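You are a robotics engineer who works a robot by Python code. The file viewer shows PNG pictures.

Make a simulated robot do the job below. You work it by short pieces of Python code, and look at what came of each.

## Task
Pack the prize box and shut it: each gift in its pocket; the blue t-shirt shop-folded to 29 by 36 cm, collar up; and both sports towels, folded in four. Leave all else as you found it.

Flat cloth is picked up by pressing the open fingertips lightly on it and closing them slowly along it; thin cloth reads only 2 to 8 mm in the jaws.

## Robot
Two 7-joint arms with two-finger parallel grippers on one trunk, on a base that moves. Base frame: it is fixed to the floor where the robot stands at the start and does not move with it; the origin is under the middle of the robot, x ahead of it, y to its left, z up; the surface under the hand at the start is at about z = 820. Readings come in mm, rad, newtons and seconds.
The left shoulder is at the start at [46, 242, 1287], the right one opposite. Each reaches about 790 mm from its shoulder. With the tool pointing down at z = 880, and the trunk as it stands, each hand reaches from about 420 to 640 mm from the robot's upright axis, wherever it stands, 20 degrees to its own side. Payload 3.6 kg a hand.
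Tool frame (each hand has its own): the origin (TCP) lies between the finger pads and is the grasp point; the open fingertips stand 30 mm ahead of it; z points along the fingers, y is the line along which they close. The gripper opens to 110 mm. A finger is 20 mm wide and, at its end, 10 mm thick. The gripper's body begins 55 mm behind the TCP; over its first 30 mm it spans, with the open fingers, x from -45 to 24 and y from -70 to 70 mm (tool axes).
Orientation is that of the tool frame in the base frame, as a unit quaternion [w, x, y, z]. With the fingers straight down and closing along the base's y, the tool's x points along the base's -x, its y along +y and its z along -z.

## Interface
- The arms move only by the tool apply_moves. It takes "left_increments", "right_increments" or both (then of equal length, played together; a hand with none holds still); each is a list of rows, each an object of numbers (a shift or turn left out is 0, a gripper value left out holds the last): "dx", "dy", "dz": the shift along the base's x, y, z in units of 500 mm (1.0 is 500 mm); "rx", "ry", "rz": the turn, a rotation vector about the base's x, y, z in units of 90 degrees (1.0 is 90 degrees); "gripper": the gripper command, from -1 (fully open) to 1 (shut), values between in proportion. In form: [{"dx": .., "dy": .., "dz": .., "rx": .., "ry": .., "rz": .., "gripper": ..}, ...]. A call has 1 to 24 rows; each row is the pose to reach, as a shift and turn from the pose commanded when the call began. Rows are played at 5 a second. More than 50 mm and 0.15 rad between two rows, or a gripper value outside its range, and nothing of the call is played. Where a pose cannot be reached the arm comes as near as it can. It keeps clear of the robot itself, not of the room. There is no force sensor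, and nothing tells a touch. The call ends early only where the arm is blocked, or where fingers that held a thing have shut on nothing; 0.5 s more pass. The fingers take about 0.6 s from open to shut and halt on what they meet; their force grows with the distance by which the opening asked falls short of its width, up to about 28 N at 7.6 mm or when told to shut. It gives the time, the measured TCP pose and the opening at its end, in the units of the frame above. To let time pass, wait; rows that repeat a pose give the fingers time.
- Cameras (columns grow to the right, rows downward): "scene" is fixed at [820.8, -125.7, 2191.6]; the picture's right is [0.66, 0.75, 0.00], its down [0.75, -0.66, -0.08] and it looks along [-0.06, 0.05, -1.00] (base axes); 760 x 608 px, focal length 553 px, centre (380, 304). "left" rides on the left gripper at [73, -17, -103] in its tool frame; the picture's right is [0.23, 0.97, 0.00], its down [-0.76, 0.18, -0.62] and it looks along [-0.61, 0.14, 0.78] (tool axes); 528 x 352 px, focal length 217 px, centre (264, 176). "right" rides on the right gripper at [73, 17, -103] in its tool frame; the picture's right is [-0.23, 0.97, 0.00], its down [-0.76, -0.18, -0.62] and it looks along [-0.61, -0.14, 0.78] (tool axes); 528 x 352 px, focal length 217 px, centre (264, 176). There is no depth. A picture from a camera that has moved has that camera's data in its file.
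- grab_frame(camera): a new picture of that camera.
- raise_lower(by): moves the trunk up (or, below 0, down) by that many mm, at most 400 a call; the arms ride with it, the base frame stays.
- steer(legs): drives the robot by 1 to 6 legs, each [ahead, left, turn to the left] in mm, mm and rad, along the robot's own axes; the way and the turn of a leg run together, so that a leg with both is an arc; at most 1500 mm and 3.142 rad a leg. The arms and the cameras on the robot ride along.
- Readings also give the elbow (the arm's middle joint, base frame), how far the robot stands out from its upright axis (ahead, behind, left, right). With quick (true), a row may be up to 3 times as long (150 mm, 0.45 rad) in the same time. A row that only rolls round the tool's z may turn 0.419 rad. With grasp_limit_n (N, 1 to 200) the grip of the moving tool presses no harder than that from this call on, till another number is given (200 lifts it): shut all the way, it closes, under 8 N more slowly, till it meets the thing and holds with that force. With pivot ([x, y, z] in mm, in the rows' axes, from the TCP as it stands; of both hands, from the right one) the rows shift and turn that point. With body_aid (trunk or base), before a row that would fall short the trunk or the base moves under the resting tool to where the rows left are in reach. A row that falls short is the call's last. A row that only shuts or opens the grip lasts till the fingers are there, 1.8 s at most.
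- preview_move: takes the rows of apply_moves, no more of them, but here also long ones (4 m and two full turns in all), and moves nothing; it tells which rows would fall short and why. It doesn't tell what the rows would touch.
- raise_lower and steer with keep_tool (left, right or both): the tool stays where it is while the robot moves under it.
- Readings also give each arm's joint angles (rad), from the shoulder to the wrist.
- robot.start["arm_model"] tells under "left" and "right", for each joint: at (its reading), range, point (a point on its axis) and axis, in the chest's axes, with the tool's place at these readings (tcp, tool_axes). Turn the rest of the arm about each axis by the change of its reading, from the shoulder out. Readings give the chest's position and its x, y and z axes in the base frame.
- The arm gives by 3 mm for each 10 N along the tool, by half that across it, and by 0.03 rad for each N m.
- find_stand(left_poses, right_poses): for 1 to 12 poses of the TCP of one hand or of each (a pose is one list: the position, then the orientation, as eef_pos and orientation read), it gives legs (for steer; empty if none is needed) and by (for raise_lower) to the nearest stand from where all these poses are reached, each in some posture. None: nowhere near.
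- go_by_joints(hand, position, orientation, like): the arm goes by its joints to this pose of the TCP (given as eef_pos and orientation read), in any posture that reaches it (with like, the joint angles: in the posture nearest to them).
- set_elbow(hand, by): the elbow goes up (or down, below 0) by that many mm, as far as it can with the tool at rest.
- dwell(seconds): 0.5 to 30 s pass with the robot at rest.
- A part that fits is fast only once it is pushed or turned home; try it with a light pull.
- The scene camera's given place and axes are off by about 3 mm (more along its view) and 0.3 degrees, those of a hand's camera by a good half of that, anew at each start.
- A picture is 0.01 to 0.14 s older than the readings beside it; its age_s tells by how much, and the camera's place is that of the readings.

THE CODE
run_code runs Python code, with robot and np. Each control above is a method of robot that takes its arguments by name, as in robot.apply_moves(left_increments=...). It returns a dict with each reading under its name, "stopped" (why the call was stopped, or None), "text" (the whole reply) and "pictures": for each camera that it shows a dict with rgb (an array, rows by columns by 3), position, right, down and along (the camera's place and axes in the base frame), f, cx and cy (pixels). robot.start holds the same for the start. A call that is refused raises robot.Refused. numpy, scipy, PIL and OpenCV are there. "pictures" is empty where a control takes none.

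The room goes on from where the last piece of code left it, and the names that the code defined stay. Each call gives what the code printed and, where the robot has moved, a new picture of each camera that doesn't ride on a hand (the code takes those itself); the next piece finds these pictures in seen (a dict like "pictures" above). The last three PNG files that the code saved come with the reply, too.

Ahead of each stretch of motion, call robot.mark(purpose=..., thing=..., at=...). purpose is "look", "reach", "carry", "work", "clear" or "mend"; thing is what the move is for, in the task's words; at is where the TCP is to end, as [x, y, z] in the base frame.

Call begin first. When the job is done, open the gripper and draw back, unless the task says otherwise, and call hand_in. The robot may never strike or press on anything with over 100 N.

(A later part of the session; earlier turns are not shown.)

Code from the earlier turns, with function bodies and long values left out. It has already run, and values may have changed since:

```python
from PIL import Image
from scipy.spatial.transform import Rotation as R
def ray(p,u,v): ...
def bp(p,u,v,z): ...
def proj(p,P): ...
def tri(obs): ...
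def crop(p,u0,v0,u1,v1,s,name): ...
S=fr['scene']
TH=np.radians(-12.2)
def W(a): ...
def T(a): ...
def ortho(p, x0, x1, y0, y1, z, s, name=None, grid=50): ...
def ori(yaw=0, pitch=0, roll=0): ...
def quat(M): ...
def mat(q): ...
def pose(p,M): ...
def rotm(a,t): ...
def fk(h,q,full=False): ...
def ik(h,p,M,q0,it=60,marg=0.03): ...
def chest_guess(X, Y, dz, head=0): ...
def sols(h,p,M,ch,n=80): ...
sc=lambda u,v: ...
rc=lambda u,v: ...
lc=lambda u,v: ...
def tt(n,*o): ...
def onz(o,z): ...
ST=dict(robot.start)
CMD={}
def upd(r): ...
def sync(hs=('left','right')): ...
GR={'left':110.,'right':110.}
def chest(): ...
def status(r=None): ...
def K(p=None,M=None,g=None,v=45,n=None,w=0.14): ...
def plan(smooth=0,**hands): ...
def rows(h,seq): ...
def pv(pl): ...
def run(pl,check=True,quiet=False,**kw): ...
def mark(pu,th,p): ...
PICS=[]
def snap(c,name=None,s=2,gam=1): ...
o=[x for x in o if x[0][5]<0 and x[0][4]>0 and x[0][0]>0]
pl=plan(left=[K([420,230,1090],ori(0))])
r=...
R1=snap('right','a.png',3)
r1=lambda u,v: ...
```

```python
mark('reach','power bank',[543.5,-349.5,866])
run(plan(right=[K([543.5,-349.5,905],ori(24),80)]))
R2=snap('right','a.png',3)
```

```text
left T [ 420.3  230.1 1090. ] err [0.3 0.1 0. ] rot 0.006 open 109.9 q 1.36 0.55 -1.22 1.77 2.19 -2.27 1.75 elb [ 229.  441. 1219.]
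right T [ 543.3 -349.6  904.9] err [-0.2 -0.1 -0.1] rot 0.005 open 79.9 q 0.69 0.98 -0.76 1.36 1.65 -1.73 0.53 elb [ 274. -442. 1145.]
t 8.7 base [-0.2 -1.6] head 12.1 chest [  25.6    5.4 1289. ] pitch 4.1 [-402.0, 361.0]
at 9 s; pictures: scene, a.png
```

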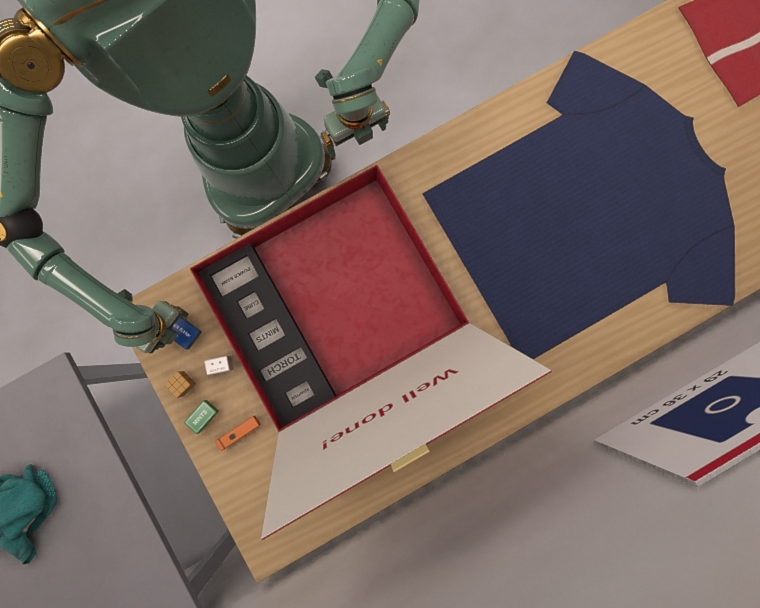

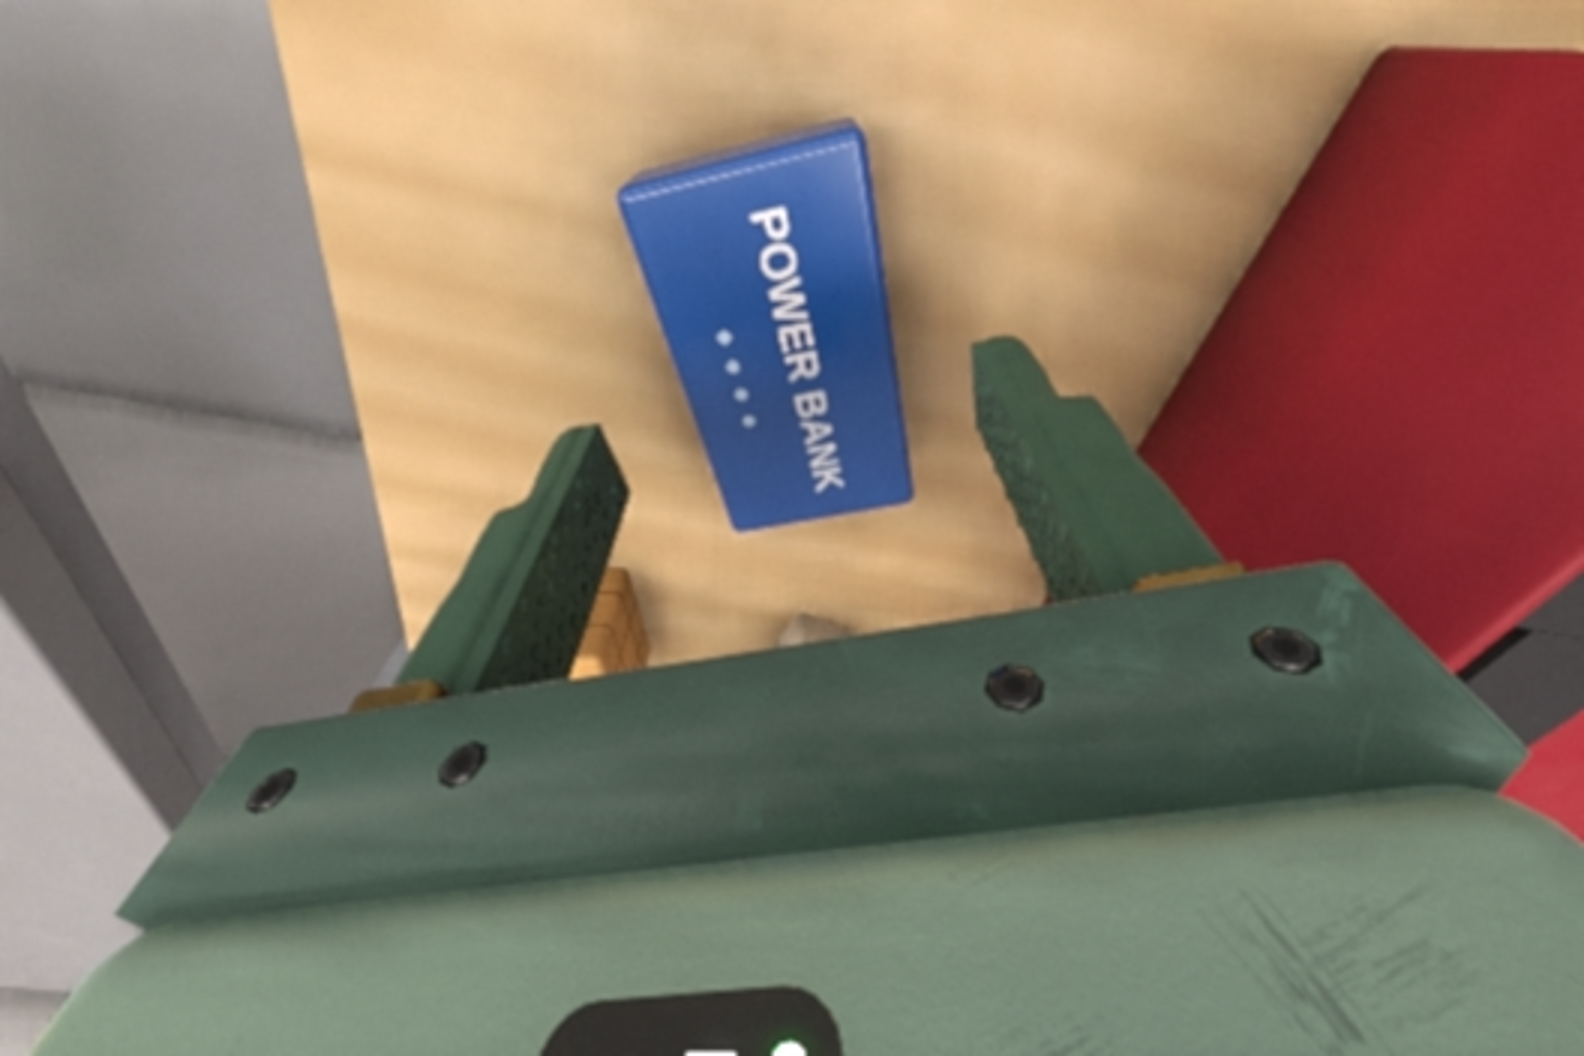

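```python
r2=lambda u,v:(R2,u/3,v/3)
tt('dot a',r1(758,229),r2(724,337));tt('dot d',r1(772,292),r2(748,422));tt('C',r1(885,358),r2(914,499));tt('D',r1(760,381),r2(736,533));tt('A',r1(694,128),r2(616,195))
tt('bottom',r1(1180,45),r2(1387,46))
for z in (842,845,848): print(z,[onz(r2(*a),z) for a in [(616,195),(863,128),(914,499),(736,533)]])
def tool2pix(p,h,pts):
    P=np.array(ST[h+'_eef_pos'])+np.array(pts)@mat(ST[h+'_orientation']).T
    return proj(p,P)
print(tool2pix(R2,'right',[[10,40,30],[-10,40,30],[10,-40,30],[-10,-40,30]])*3)
```

```text
dot a [ 534.5 -367.6  857.4] [array([-0.7, -0.3]), array([1. , 0.4])]
dot d [ 556.1 -358.3  857.4] [array([-0.7, -0.2]), array([1.1, 0.2])]
C [ 577.  -305.   848.9] [array([-0.6,  0.1]), array([ 0.8, -0.1])]
D [ 594.6 -356.2  856.5] [array([-0.6, -0.1]), array([0.9, 0.2])]
A [ 506.4 -393.   864.6] [array([-0.2, -0.3]), array([0.3, 0.5])]
bottom [ 451.4 -230.6  825. ] [array([ 0. , -0.2]), array([-0.1,  0.3])]
842 [array([ 511.7, -397.7,  842. ]), array([ 487.8, -345. ,  842. ]), array([ 581.9, -303.1,  842. ]), array([ 606.4, -356.3,  842. ])]
845 [array([ 511. , -397.1,  845. ]), array([ 487.5, -345.3,  845. ]), array([ 579.9, -304.2,  845. ]), array([ 603.9, -356.4,  845. ])]
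848 [array([ 510.3, -396.5,  848. ]), array([ 487.2, -345.7,  848. ]), array([ 577.9, -305.3,  848. ]), array([ 601.5, -356.6,  848. ])]
[[966.1 340.1]
 [971.7 420.9]
 [614.6 416.3]
 [646.2 485.7]]
at 9 s; pictures: none, as the robot has not moved
```

```python
run(plan(right=[K([544,-351,867],ori(24),72,v=20)]),quiet=True)
run(plan(right=[K(g=0)]))
R3=snap('right','a.png',3)
```

```text
left T [ 420.6  230.  1089.8] err [ 0.6 -0.  -0.2] rot 0.005 open 109.9 q 1.36 0.55 -1.22 1.77 2.19 -2.27 1.75 elb [ 229.  441. 1219.]
right T [ 543.8 -350.9  866.7] err [-0.2  0.1 -0.3] rot 0.004 open 55.6 q 0.66 0.92 -0.76 1.26 1.57 -1.64 0.45 elb [ 275. -429. 1129.]
t 11.4 base [-0.2 -1.6] head 12.1 chest [  26.1    5.3 1288.9] pitch 4.1 [-402.0, 361.0]
at 11 s; pictures: scene, a.png
```

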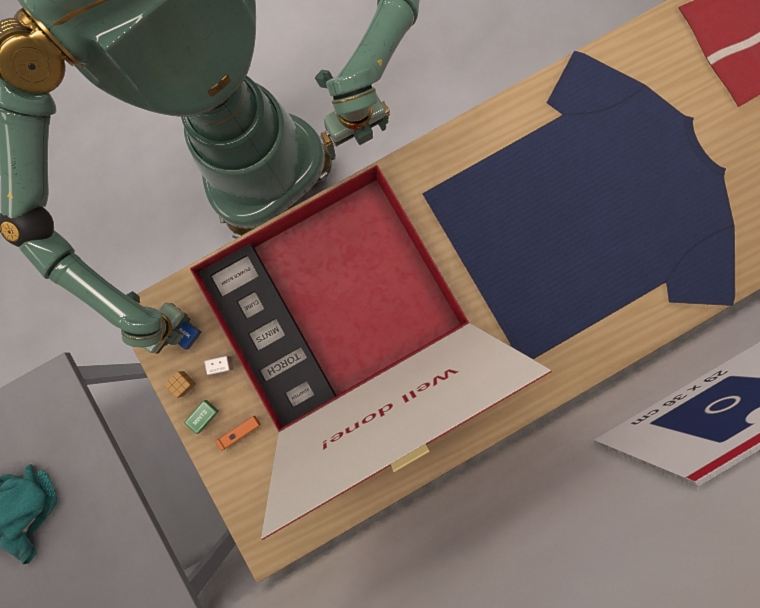

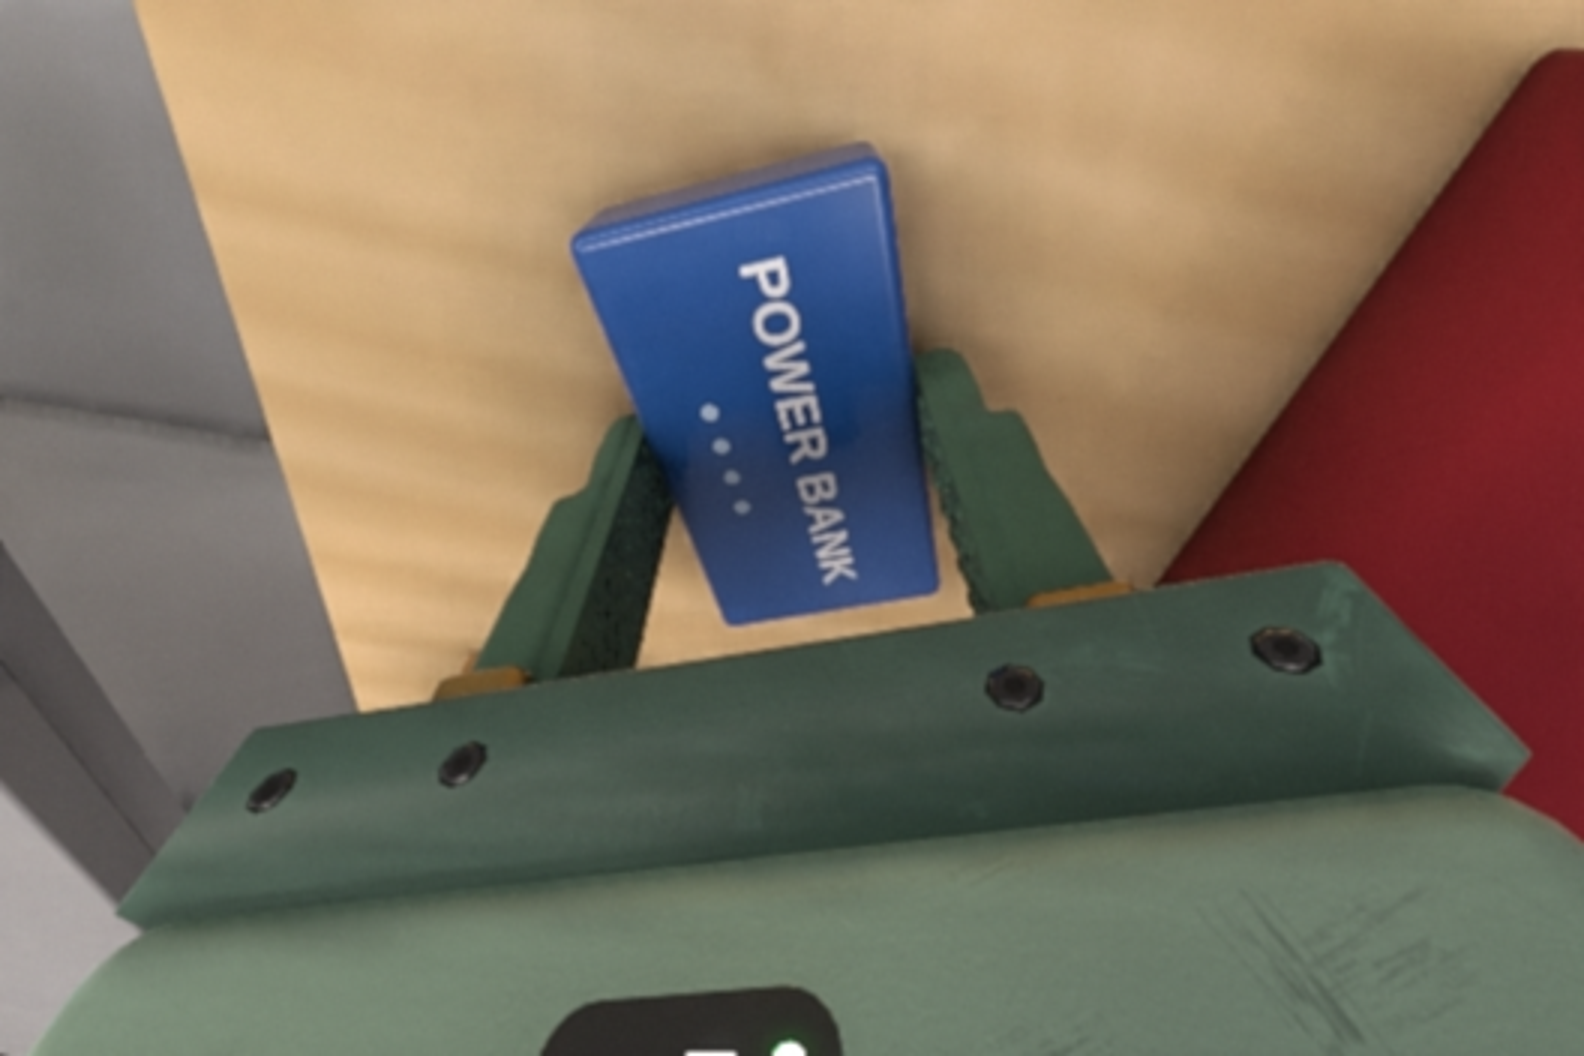

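```python
mark('carry','power bank',[506.5,-165,915])
run(plan(smooth=1,right=[K([544,-351,940],ori(26),v=40),K([535,-320,992],ori(40)),K([512,-200,995],ori(82)),K([507,-165,975],ori(90))]))
R4=snap('right','a.png',3)
```

```text
left T [ 419.6  229.5 1090.2] err [-0.4 -0.5  0.2] rot 0.005 open 109.9 q 1.36 0.55 -1.22 1.77 2.19 -2.27 1.75 elb [ 229.  441. 1219.]
right T [ 506.9 -165.1  976. ] err [-0.1 -0.1  1. ] rot 0.004 open 55.6 q 0.86 0.76 -0.86 1.74 1.81 -2.18 0.14 elb [ 318. -382. 1129.]
t 14.2 base [-0.2 -1.6] head 12.1 chest [  25.8    4.9 1288.3] pitch 4.1 [-402.0, 361.0]
at 14 s; pictures: scene, a.png
```

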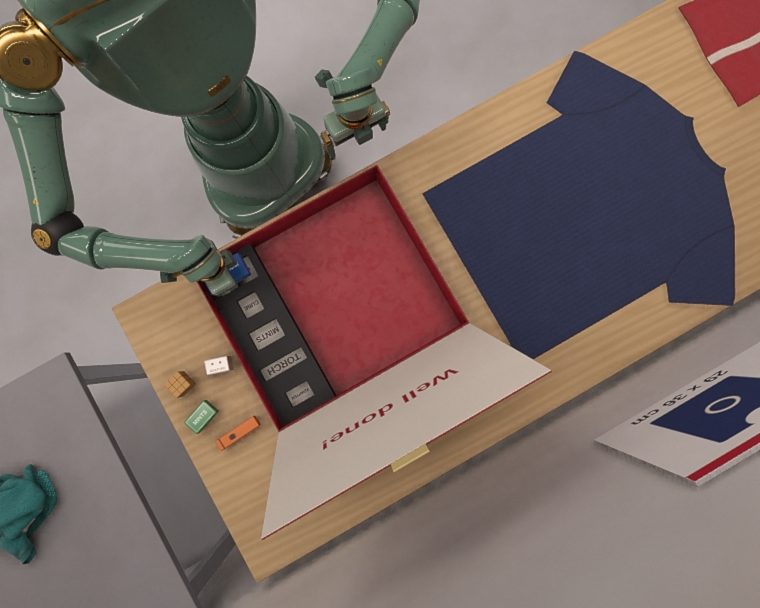

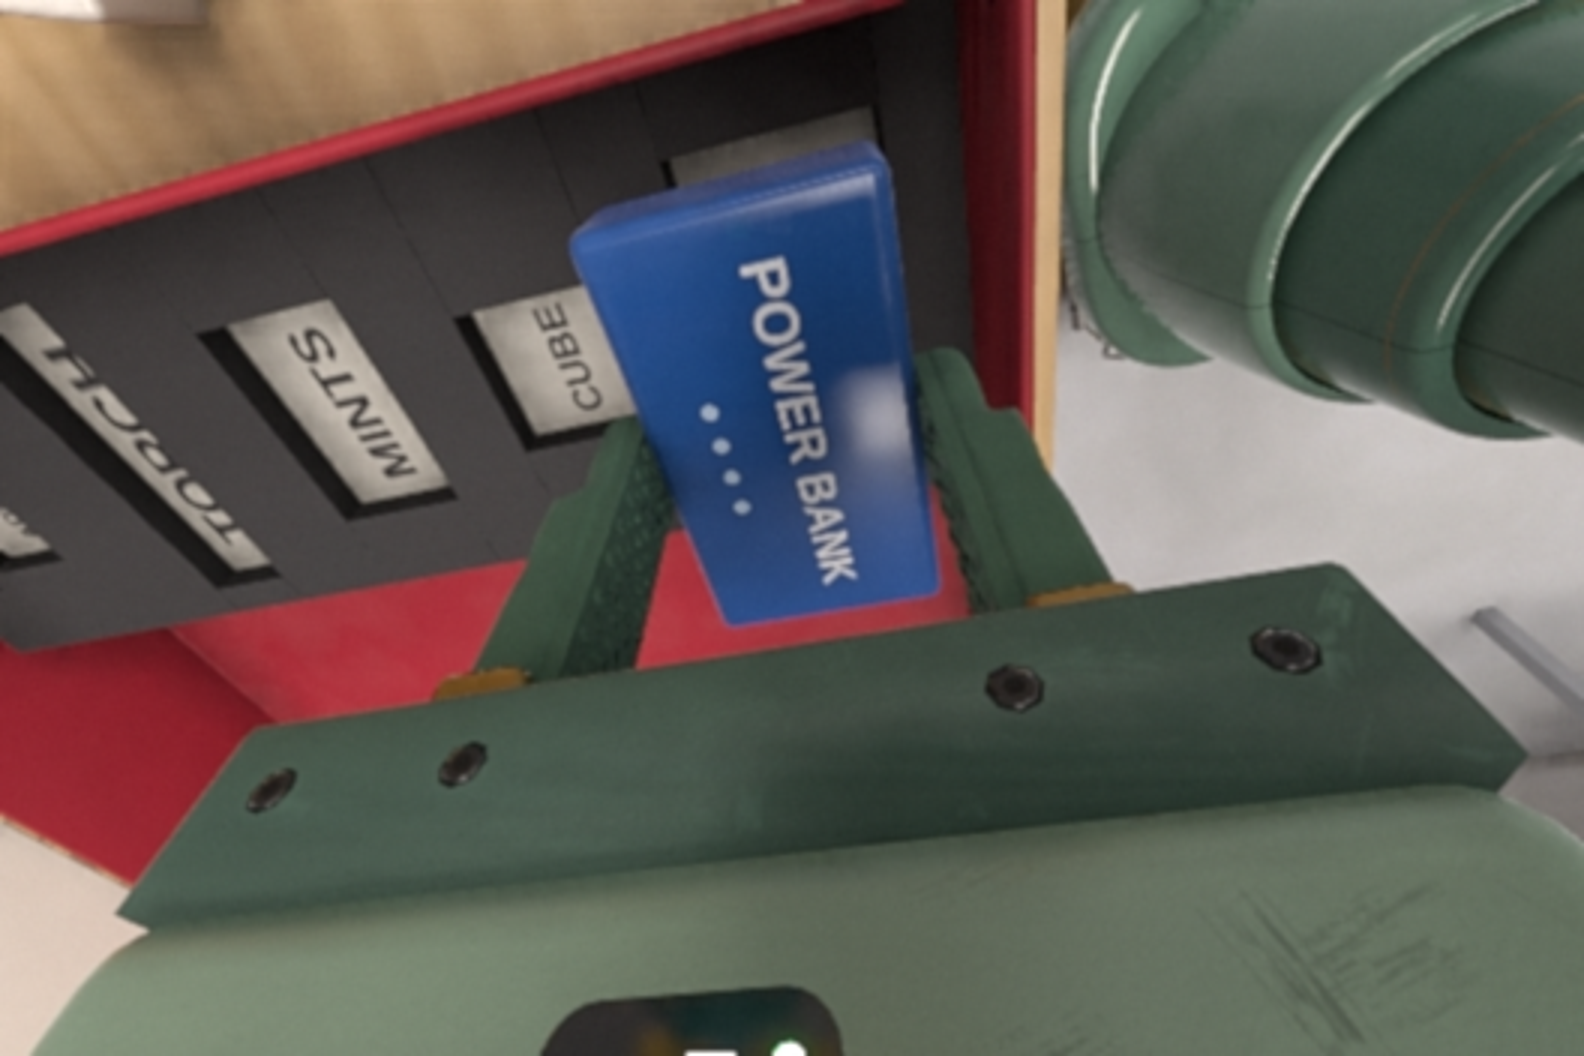

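```python
r4=lambda u,v:(R4,u/3,v/3)
for z in (878,882,886):
    print(z,'pb',onz(r4(663,160),z),onz(r4(872,105),z),'cube',onz(r4(453,318),z),onz(r4(527,452),z),'mints',onz(r4(197,335),z),onz(r4(331,299),z),onz(r4(458,497),z),onz(r4(348,520),z),'torch',onz(r4(27,304),z),onz(r4(280,575),z),onz(r4(218,588),z))
for z in (955,958,961): print(z,[onz(r4(*a),z) for a in [(568,243),(886,160),(940,594),(725,628)]])
for z in (930,933,936): print(z,[onz(r4(*a),z) for a in [(600,208),(872,139)]])
ortho(R4,440,860,-260,-80,882,3,'a.png',20)
ortho(R4,440,580,-240,-90,958,6,'b.png',10)
```

```text
878 pb [ 531.8 -214.2  878. ] [ 474.5 -213.6  878. ] cube [ 611.5 -187.9  878. ] [ 612.4 -137.4  878. ] mints [ 694.2 -201.7  878. ] [ 644.9 -201.9  878. ] [ 647.6 -125.   878. ] [ 695.6 -124.9  878. ] torch [ 737.7 -222.2  878. ] [ 742.4 -105.8  878. ] [ 773.5 -105.4  878. ]
882 pb [ 531.  -214.6  882. ] [ 474.8 -214.1  882. ] cube [ 609.1 -188.9  882. ] [ 610.  -139.4  882. ] mints [ 690.1 -202.5  882. ] [ 641.8 -202.6  882. ] [ 644.5 -127.3  882. ] [ 691.5 -127.1  882. ] torch [ 732.8 -222.5  882. ] [ 737.3 -108.4  882. ] [ 767.9 -108.   882. ]
886 pb [ 530.2 -215.1  886. ] [ 475.1 -214.6  886. ] cube [ 606.7 -189.9  886. ] [ 607.6 -141.4  886. ] mints [ 686.1 -203.2  886. ] [ 638.7 -203.4  886. ] [ 641.4 -129.5  886. ] [ 687.5 -129.4  886. ] torch [ 727.8 -222.9  886. ] [ 732.3 -111.   886. ] [ 762.2 -110.6  886. ]
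955 [array([ 537.2, -214.7,  955. ]), array([ 479.4, -214.7,  955. ]), array([ 479.8, -110.2,  955. ]), array([ 539.3, -110.6,  955. ])]
958 [array([ 536.1, -215.3,  958. ]), array([ 479.6, -215.2,  958. ]), array([ 480.1, -113.2,  958. ]), array([ 538.2, -113.7,  958. ])]
961 [array([ 535. , -215.8,  961. ]), array([ 479.9, -215.8,  961. ]), array([ 480.3, -116.3,  961. ]), array([ 537. , -116.8,  961. ])]
930 [array([ 537.1, -215. ,  930. ]), array([ 479.4, -214.3,  930. ])]
933 [array([ 536.1, -215.4,  933. ]), array([ 479.6, -214.8,  933. ])]
936 [array([ 535.2, -215.9,  936. ]), array([ 479.8, -215.2,  936. ])]
at 14 s; pictures: a.png, b.png
```

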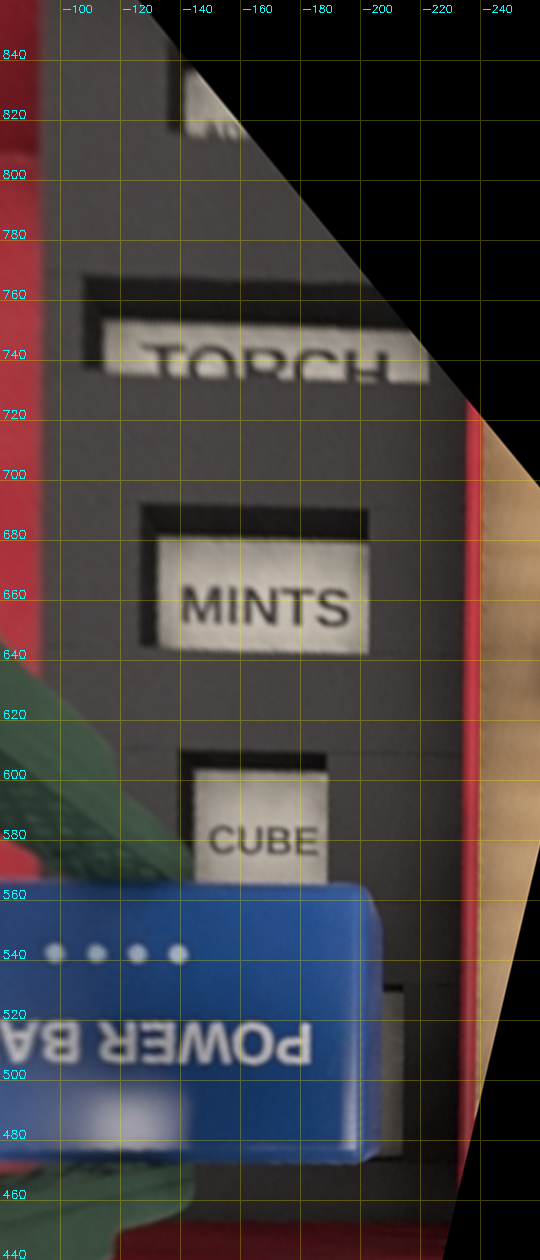

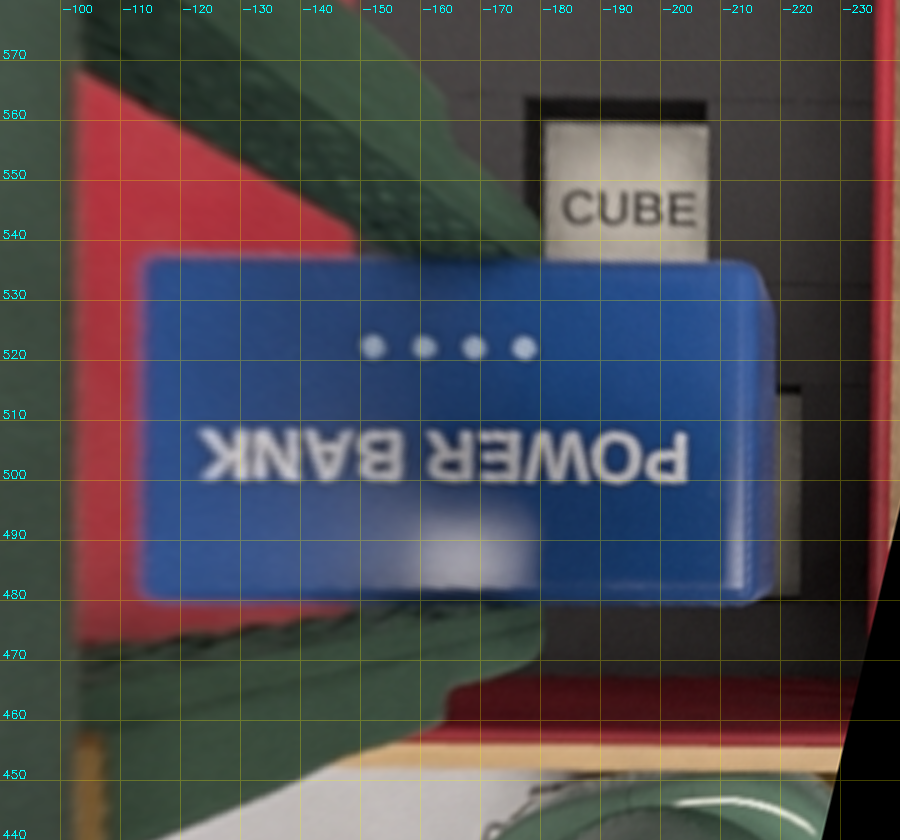

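```python
def pix2tool(p,h,u,v,axis,val,stt=None):
    stt=stt or ST
    M=mat(stt[h+'_orientation']);o=M.T@(np.array(p['position'])-np.array(stt[h+'_eef_pos']));d=M.T@ray(p,u,v)
    return o+d*(val-o[axis])/d[axis]
for a in [(915,355),(962,352),(988,408),(1018,411),(1050,475),(1108,582),(1130,585),(636,414),(612,425),(585,488),(553,503),(478,668),(435,690)]: print(a,pix2tool(R4,'right',a[0]/3,a[1]/3,0,10))
for z in (924,928,932): print('rim',z,[onz(r4(*a),z) for a in [(1022,100),(1035,100),(1025,380)]])
ortho(R4,440,600,-260,-160,883,7,'a.png',0)
a=np.array(Image.open('a.png')).astype(float);Image.fromarray(np.clip(a*2.2,0,255).astype(np.uint8)).save('a.png')
```

```text
(915, 355) [10.  29.1 29.3]
(962, 352) [10.  38.4 26. ]
(988, 408) [10.  38.1  1.7]
(1018, 411) [10.  42.6 -1.3]
(1050, 475) [ 10.   42.1 -21.2]
(1108, 582) [ 10.   42.  -44.7]
(1130, 585) [ 10.   44.2 -45.7]
(636, 414) [ 10.  -34.8  29.8]
(612, 425) [ 10.  -40.   26.8]
(585, 488) [ 10.  -40.    1.9]
(553, 503) [ 10.  -45.8  -1.3]
(478, 668) [ 10.  -44.9 -42. ]
(435, 690) [ 10.  -50.5 -44.9]
rim 924 [array([ 448.7, -213.1,  924. ]), array([ 446.2, -212.5,  924. ]), array([ 448.8, -150.8,  924. ])]
rim 928 [array([ 449.8, -213.8,  928. ]), array([ 447.3, -213.2,  928. ]), array([ 449.9, -153. ,  928. ])]
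rim 932 [array([ 450.9, -214.4,  932. ]), array([ 448.5, -213.9,  932. ]), array([ 451. , -155.3,  932. ])]
at 14 s; pictures: a.png
```

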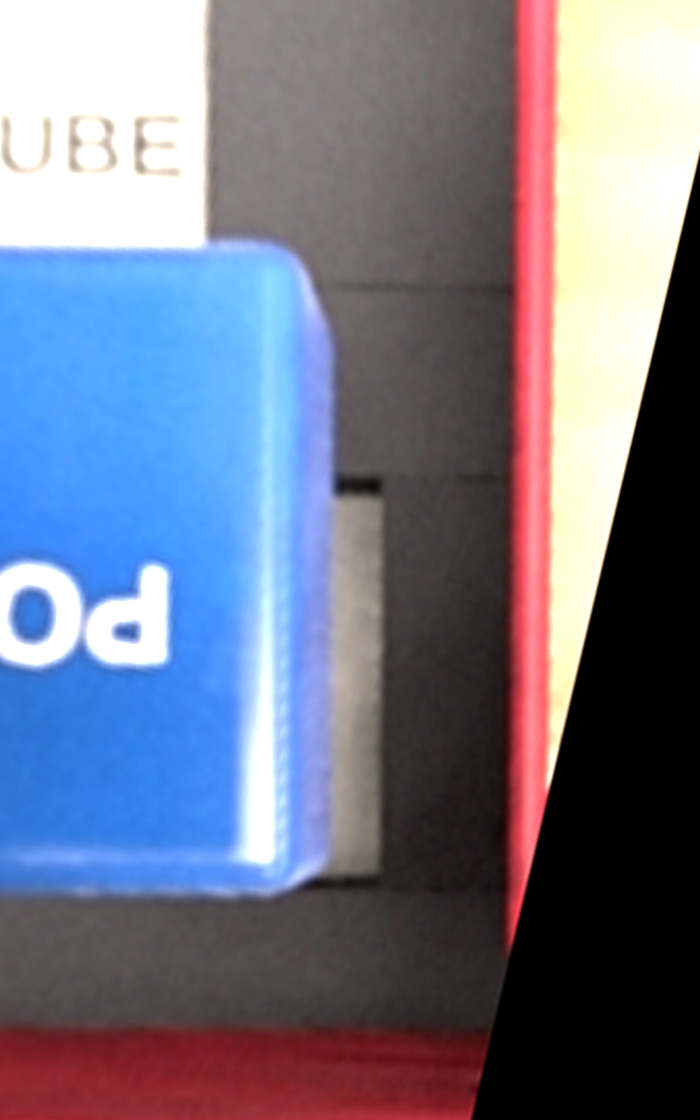

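```python
run(plan(right=[K([501.5,-162.3,955],ori(90),v=25),K([501.3,-162.2,935],v=20)]))
R5=snap('right','a.png',3,0.7)
ortho(R5,440,600,-260,-100,883,7,'b.png',0)
a=np.array(Image.open('b.png')).astype(float);Image.fromarray(np.clip(a*2.0,0,255).astype(np.uint8)).save('b.png')
```

```text
left T [ 419.9  230.1 1090.2] err [-0.1  0.1  0.2] rot 0.005 open 109.9 q 1.36 0.55 -1.22 1.77 2.19 -2.27 1.75 elb [ 229.  441. 1219.]
right T [ 501.7 -162.5  935.5] err [ 0.4 -0.3  0.5] rot 0.004 open 55.6 q 0.77 0.73 -0.85 1.70 1.67 -2.08 0.05 elb [ 306. -376. 1110.]
t 15.3 base [-0.2 -1.6] head 12.1 chest [  25.9    5.4 1288.3] pitch 4.2 [-402.0, 361.0]
at 15 s; pictures: scene, a.png, b.png
```

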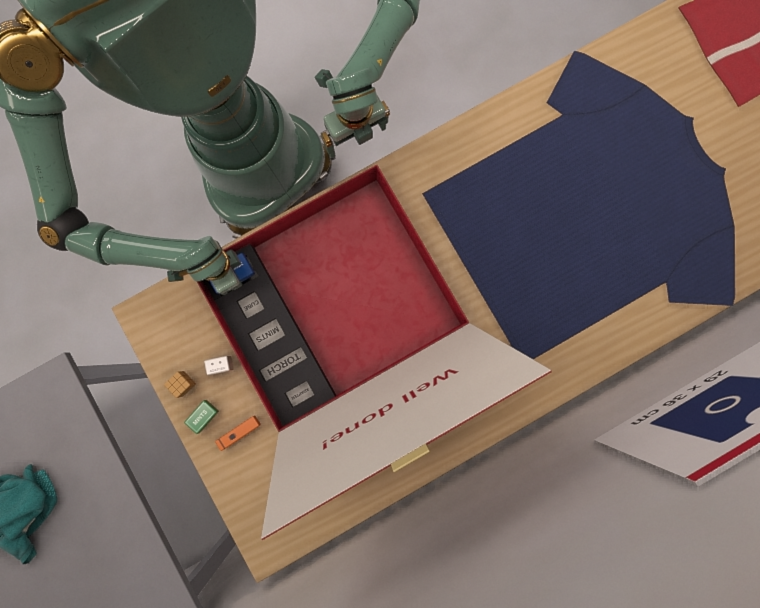

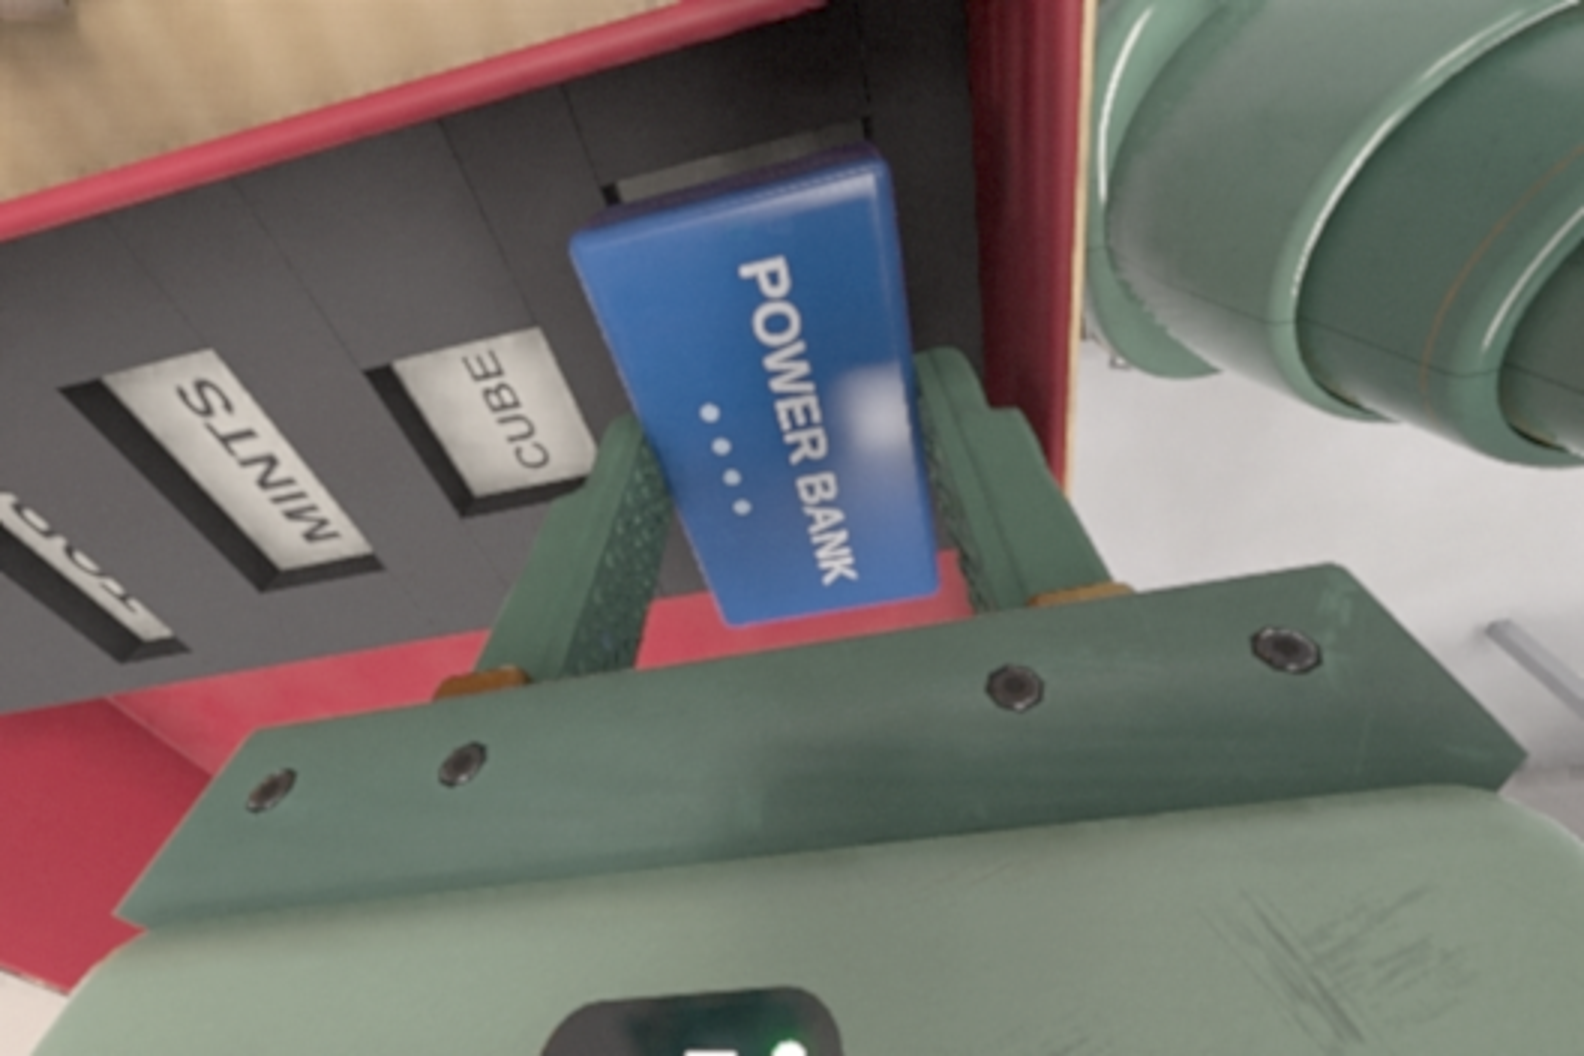

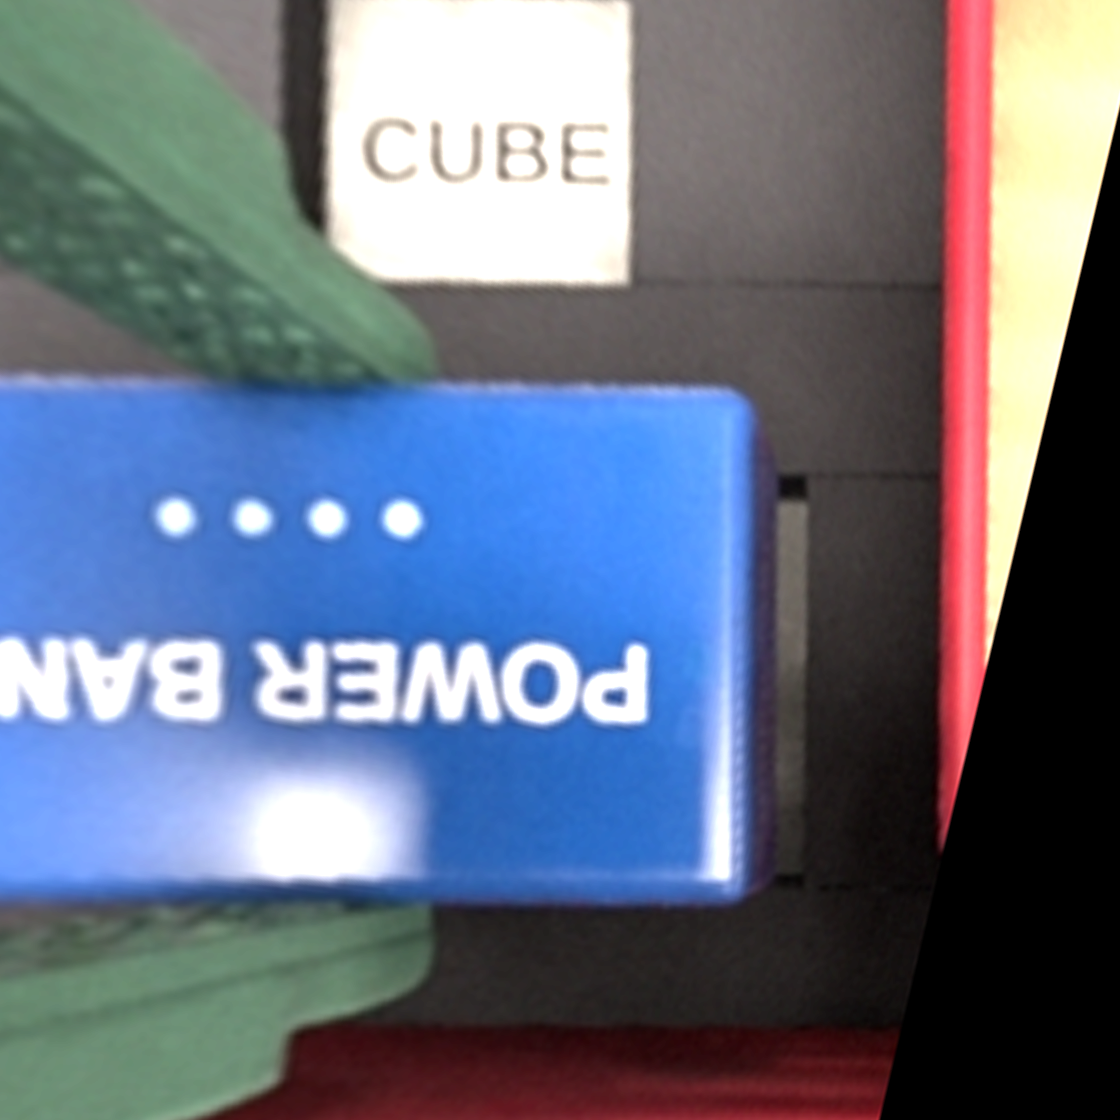

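```python
run(plan(right=[K([501.1,-162.2,914.5],v=8)]))
R6=snap('right','a.png',3,0.7)
```

```text
left T [ 420.1  230.1 1090. ] err [0.1 0.1 0. ] rot 0.005 open 109.9 q 1.36 0.55 -1.22 1.77 2.19 -2.27 1.75 elb [ 229.  441. 1219.]
right T [ 501.4 -162.2  914.9] err [ 0.3 -0.   0.4] rot 0.007 open 55.6 q 0.73 0.71 -0.85 1.66 1.60 -2.02 -0.00 elb [ 301. -373. 1101.]
t 16.2 base [-0.2 -1.6] head 12.1 chest [  26.1    5.4 1288.3] pitch 4.2 [-402.0, 361.0]
at 16 s; pictures: scene, a.png
```

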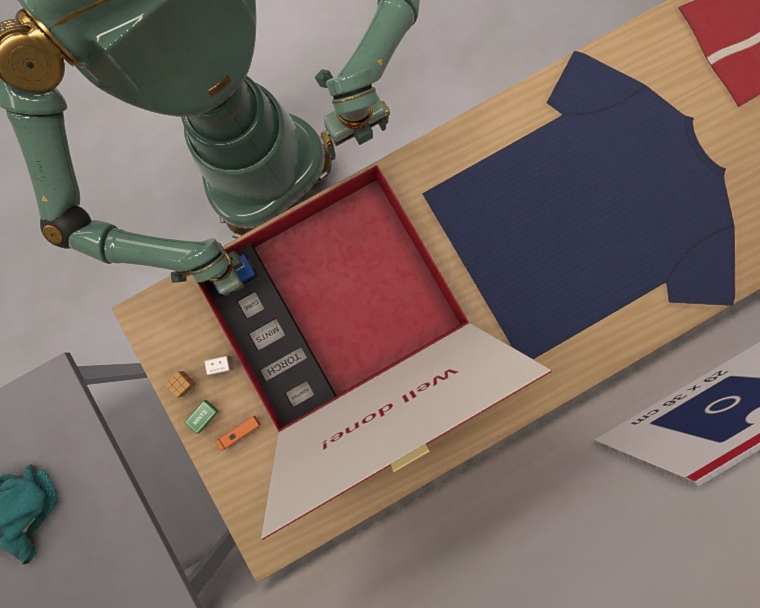

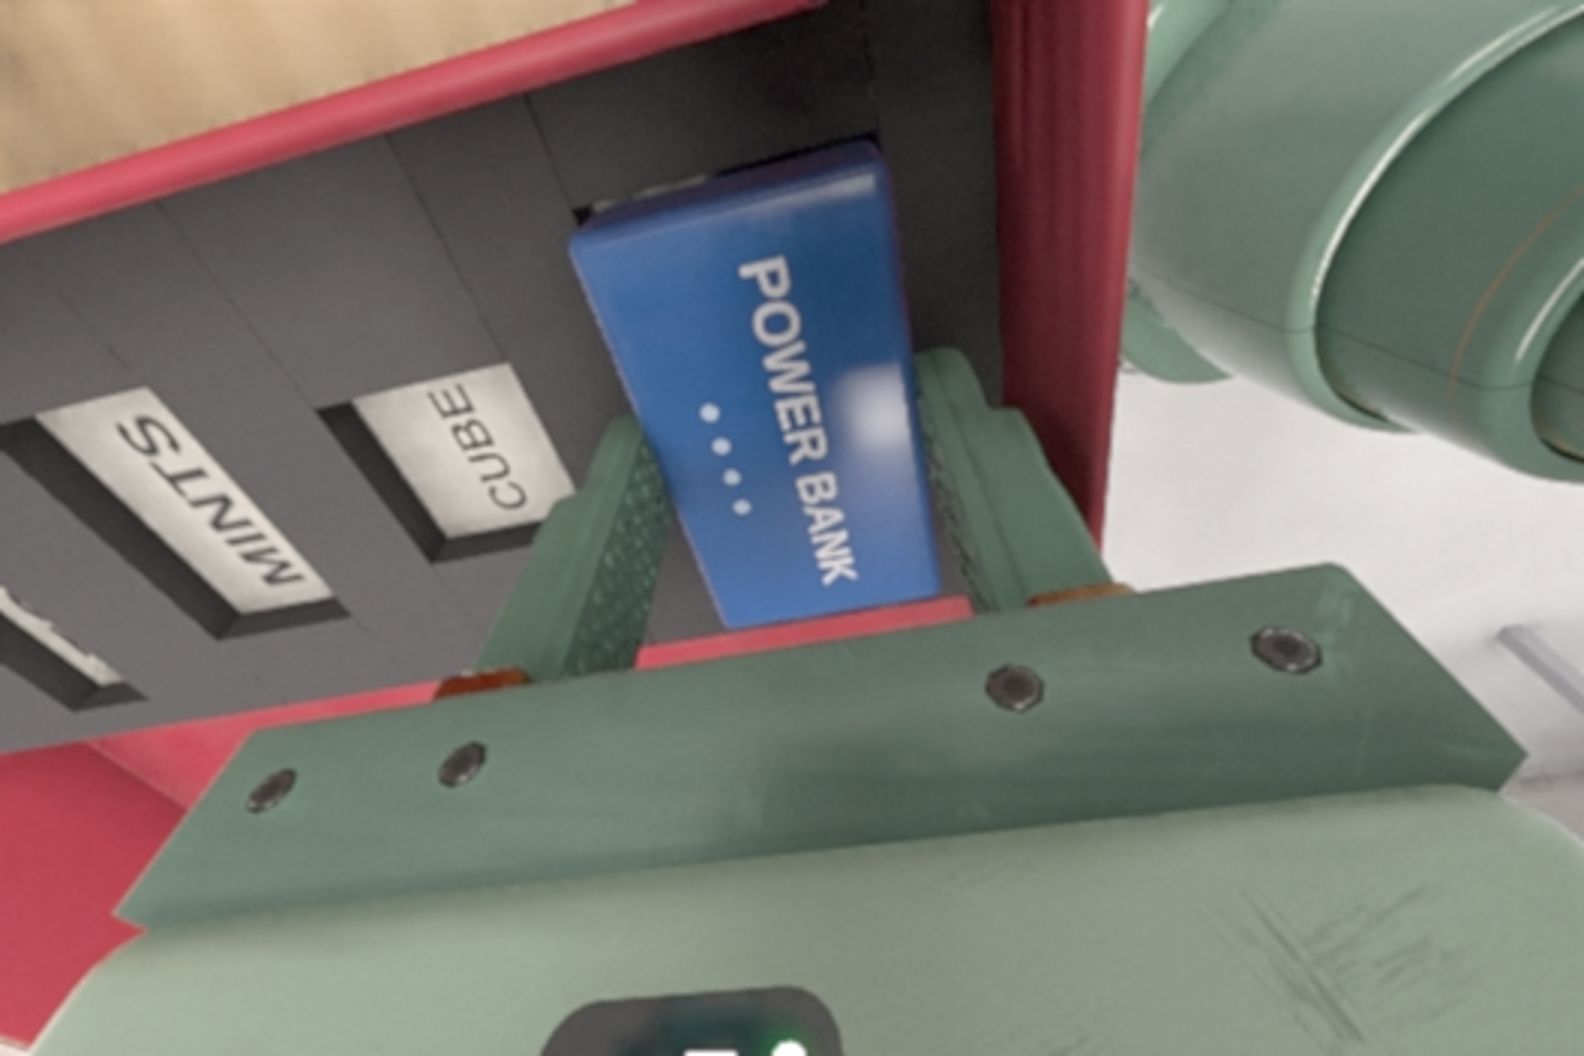

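```python
mark('clear','power bank',[520,-300,1010])
run(plan(right=[K(g=63)]),quiet=True)
run(plan(smooth=1,right=[K([501.5,-162.2,975],v=35),K([480,-230,1020],ori(65),70),K([470,-300,1020],ori(25),70)]),quiet=True)
def steer_to(X,Y,head=0,**kw):
    b=ST['robot x, y, heading'];d=W([X,Y,0])[:2]-np.array(b[:2]);th=b[2];dth=TH+np.radians(head)-th
    # the way and the turn run together: an arc in the robot's own axes
    c,s=np.cos(th),np.sin(th);loc=np.array([c*d[0]+s*d[1],-s*d[0]+c*d[1]])
    if abs(dth)>1e-4:
        A=np.array([[np.sin(dth),-(1-np.cos(dth))],[1-np.cos(dth),np.sin(dth)]])/dth;loc=np.linalg.solve(A,loc)
    r=robot.steer(legs=[[float(loc[0]),float(loc[1]),float(dth)]],**kw);upd(r);sync();status(r);return r
S0b=snap('scene')
mark('reach','cube',[660,-415,1020])
r=steer_to(130,-40)
R7=snap('right','a.png',3);S1=snap('scene','b.png',2)
```

```text
left T [ 587.6   99.  1090.4] err [0. 0. 0.] rot 0.000 open 109.9 q 1.36 0.55 -1.22 1.77 2.19 -2.27 1.75 elb [ 446.  345. 1219.]
right T [ 526.3 -429.7 1021. ] err [0. 0. 0.] rot 0.000 open 69.4 q 0.81 1.24 -0.83 1.94 1.96 -1.94 1.00 elb [ 272. -568. 1212.]
t 21.8 base [130.9 -38.4] head 0.4 chest [ 155.2  -38.5 1289.2] pitch 4.1 [-402.0, 361.0]
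at 22 s; pictures: scene, a.png, b.png
```

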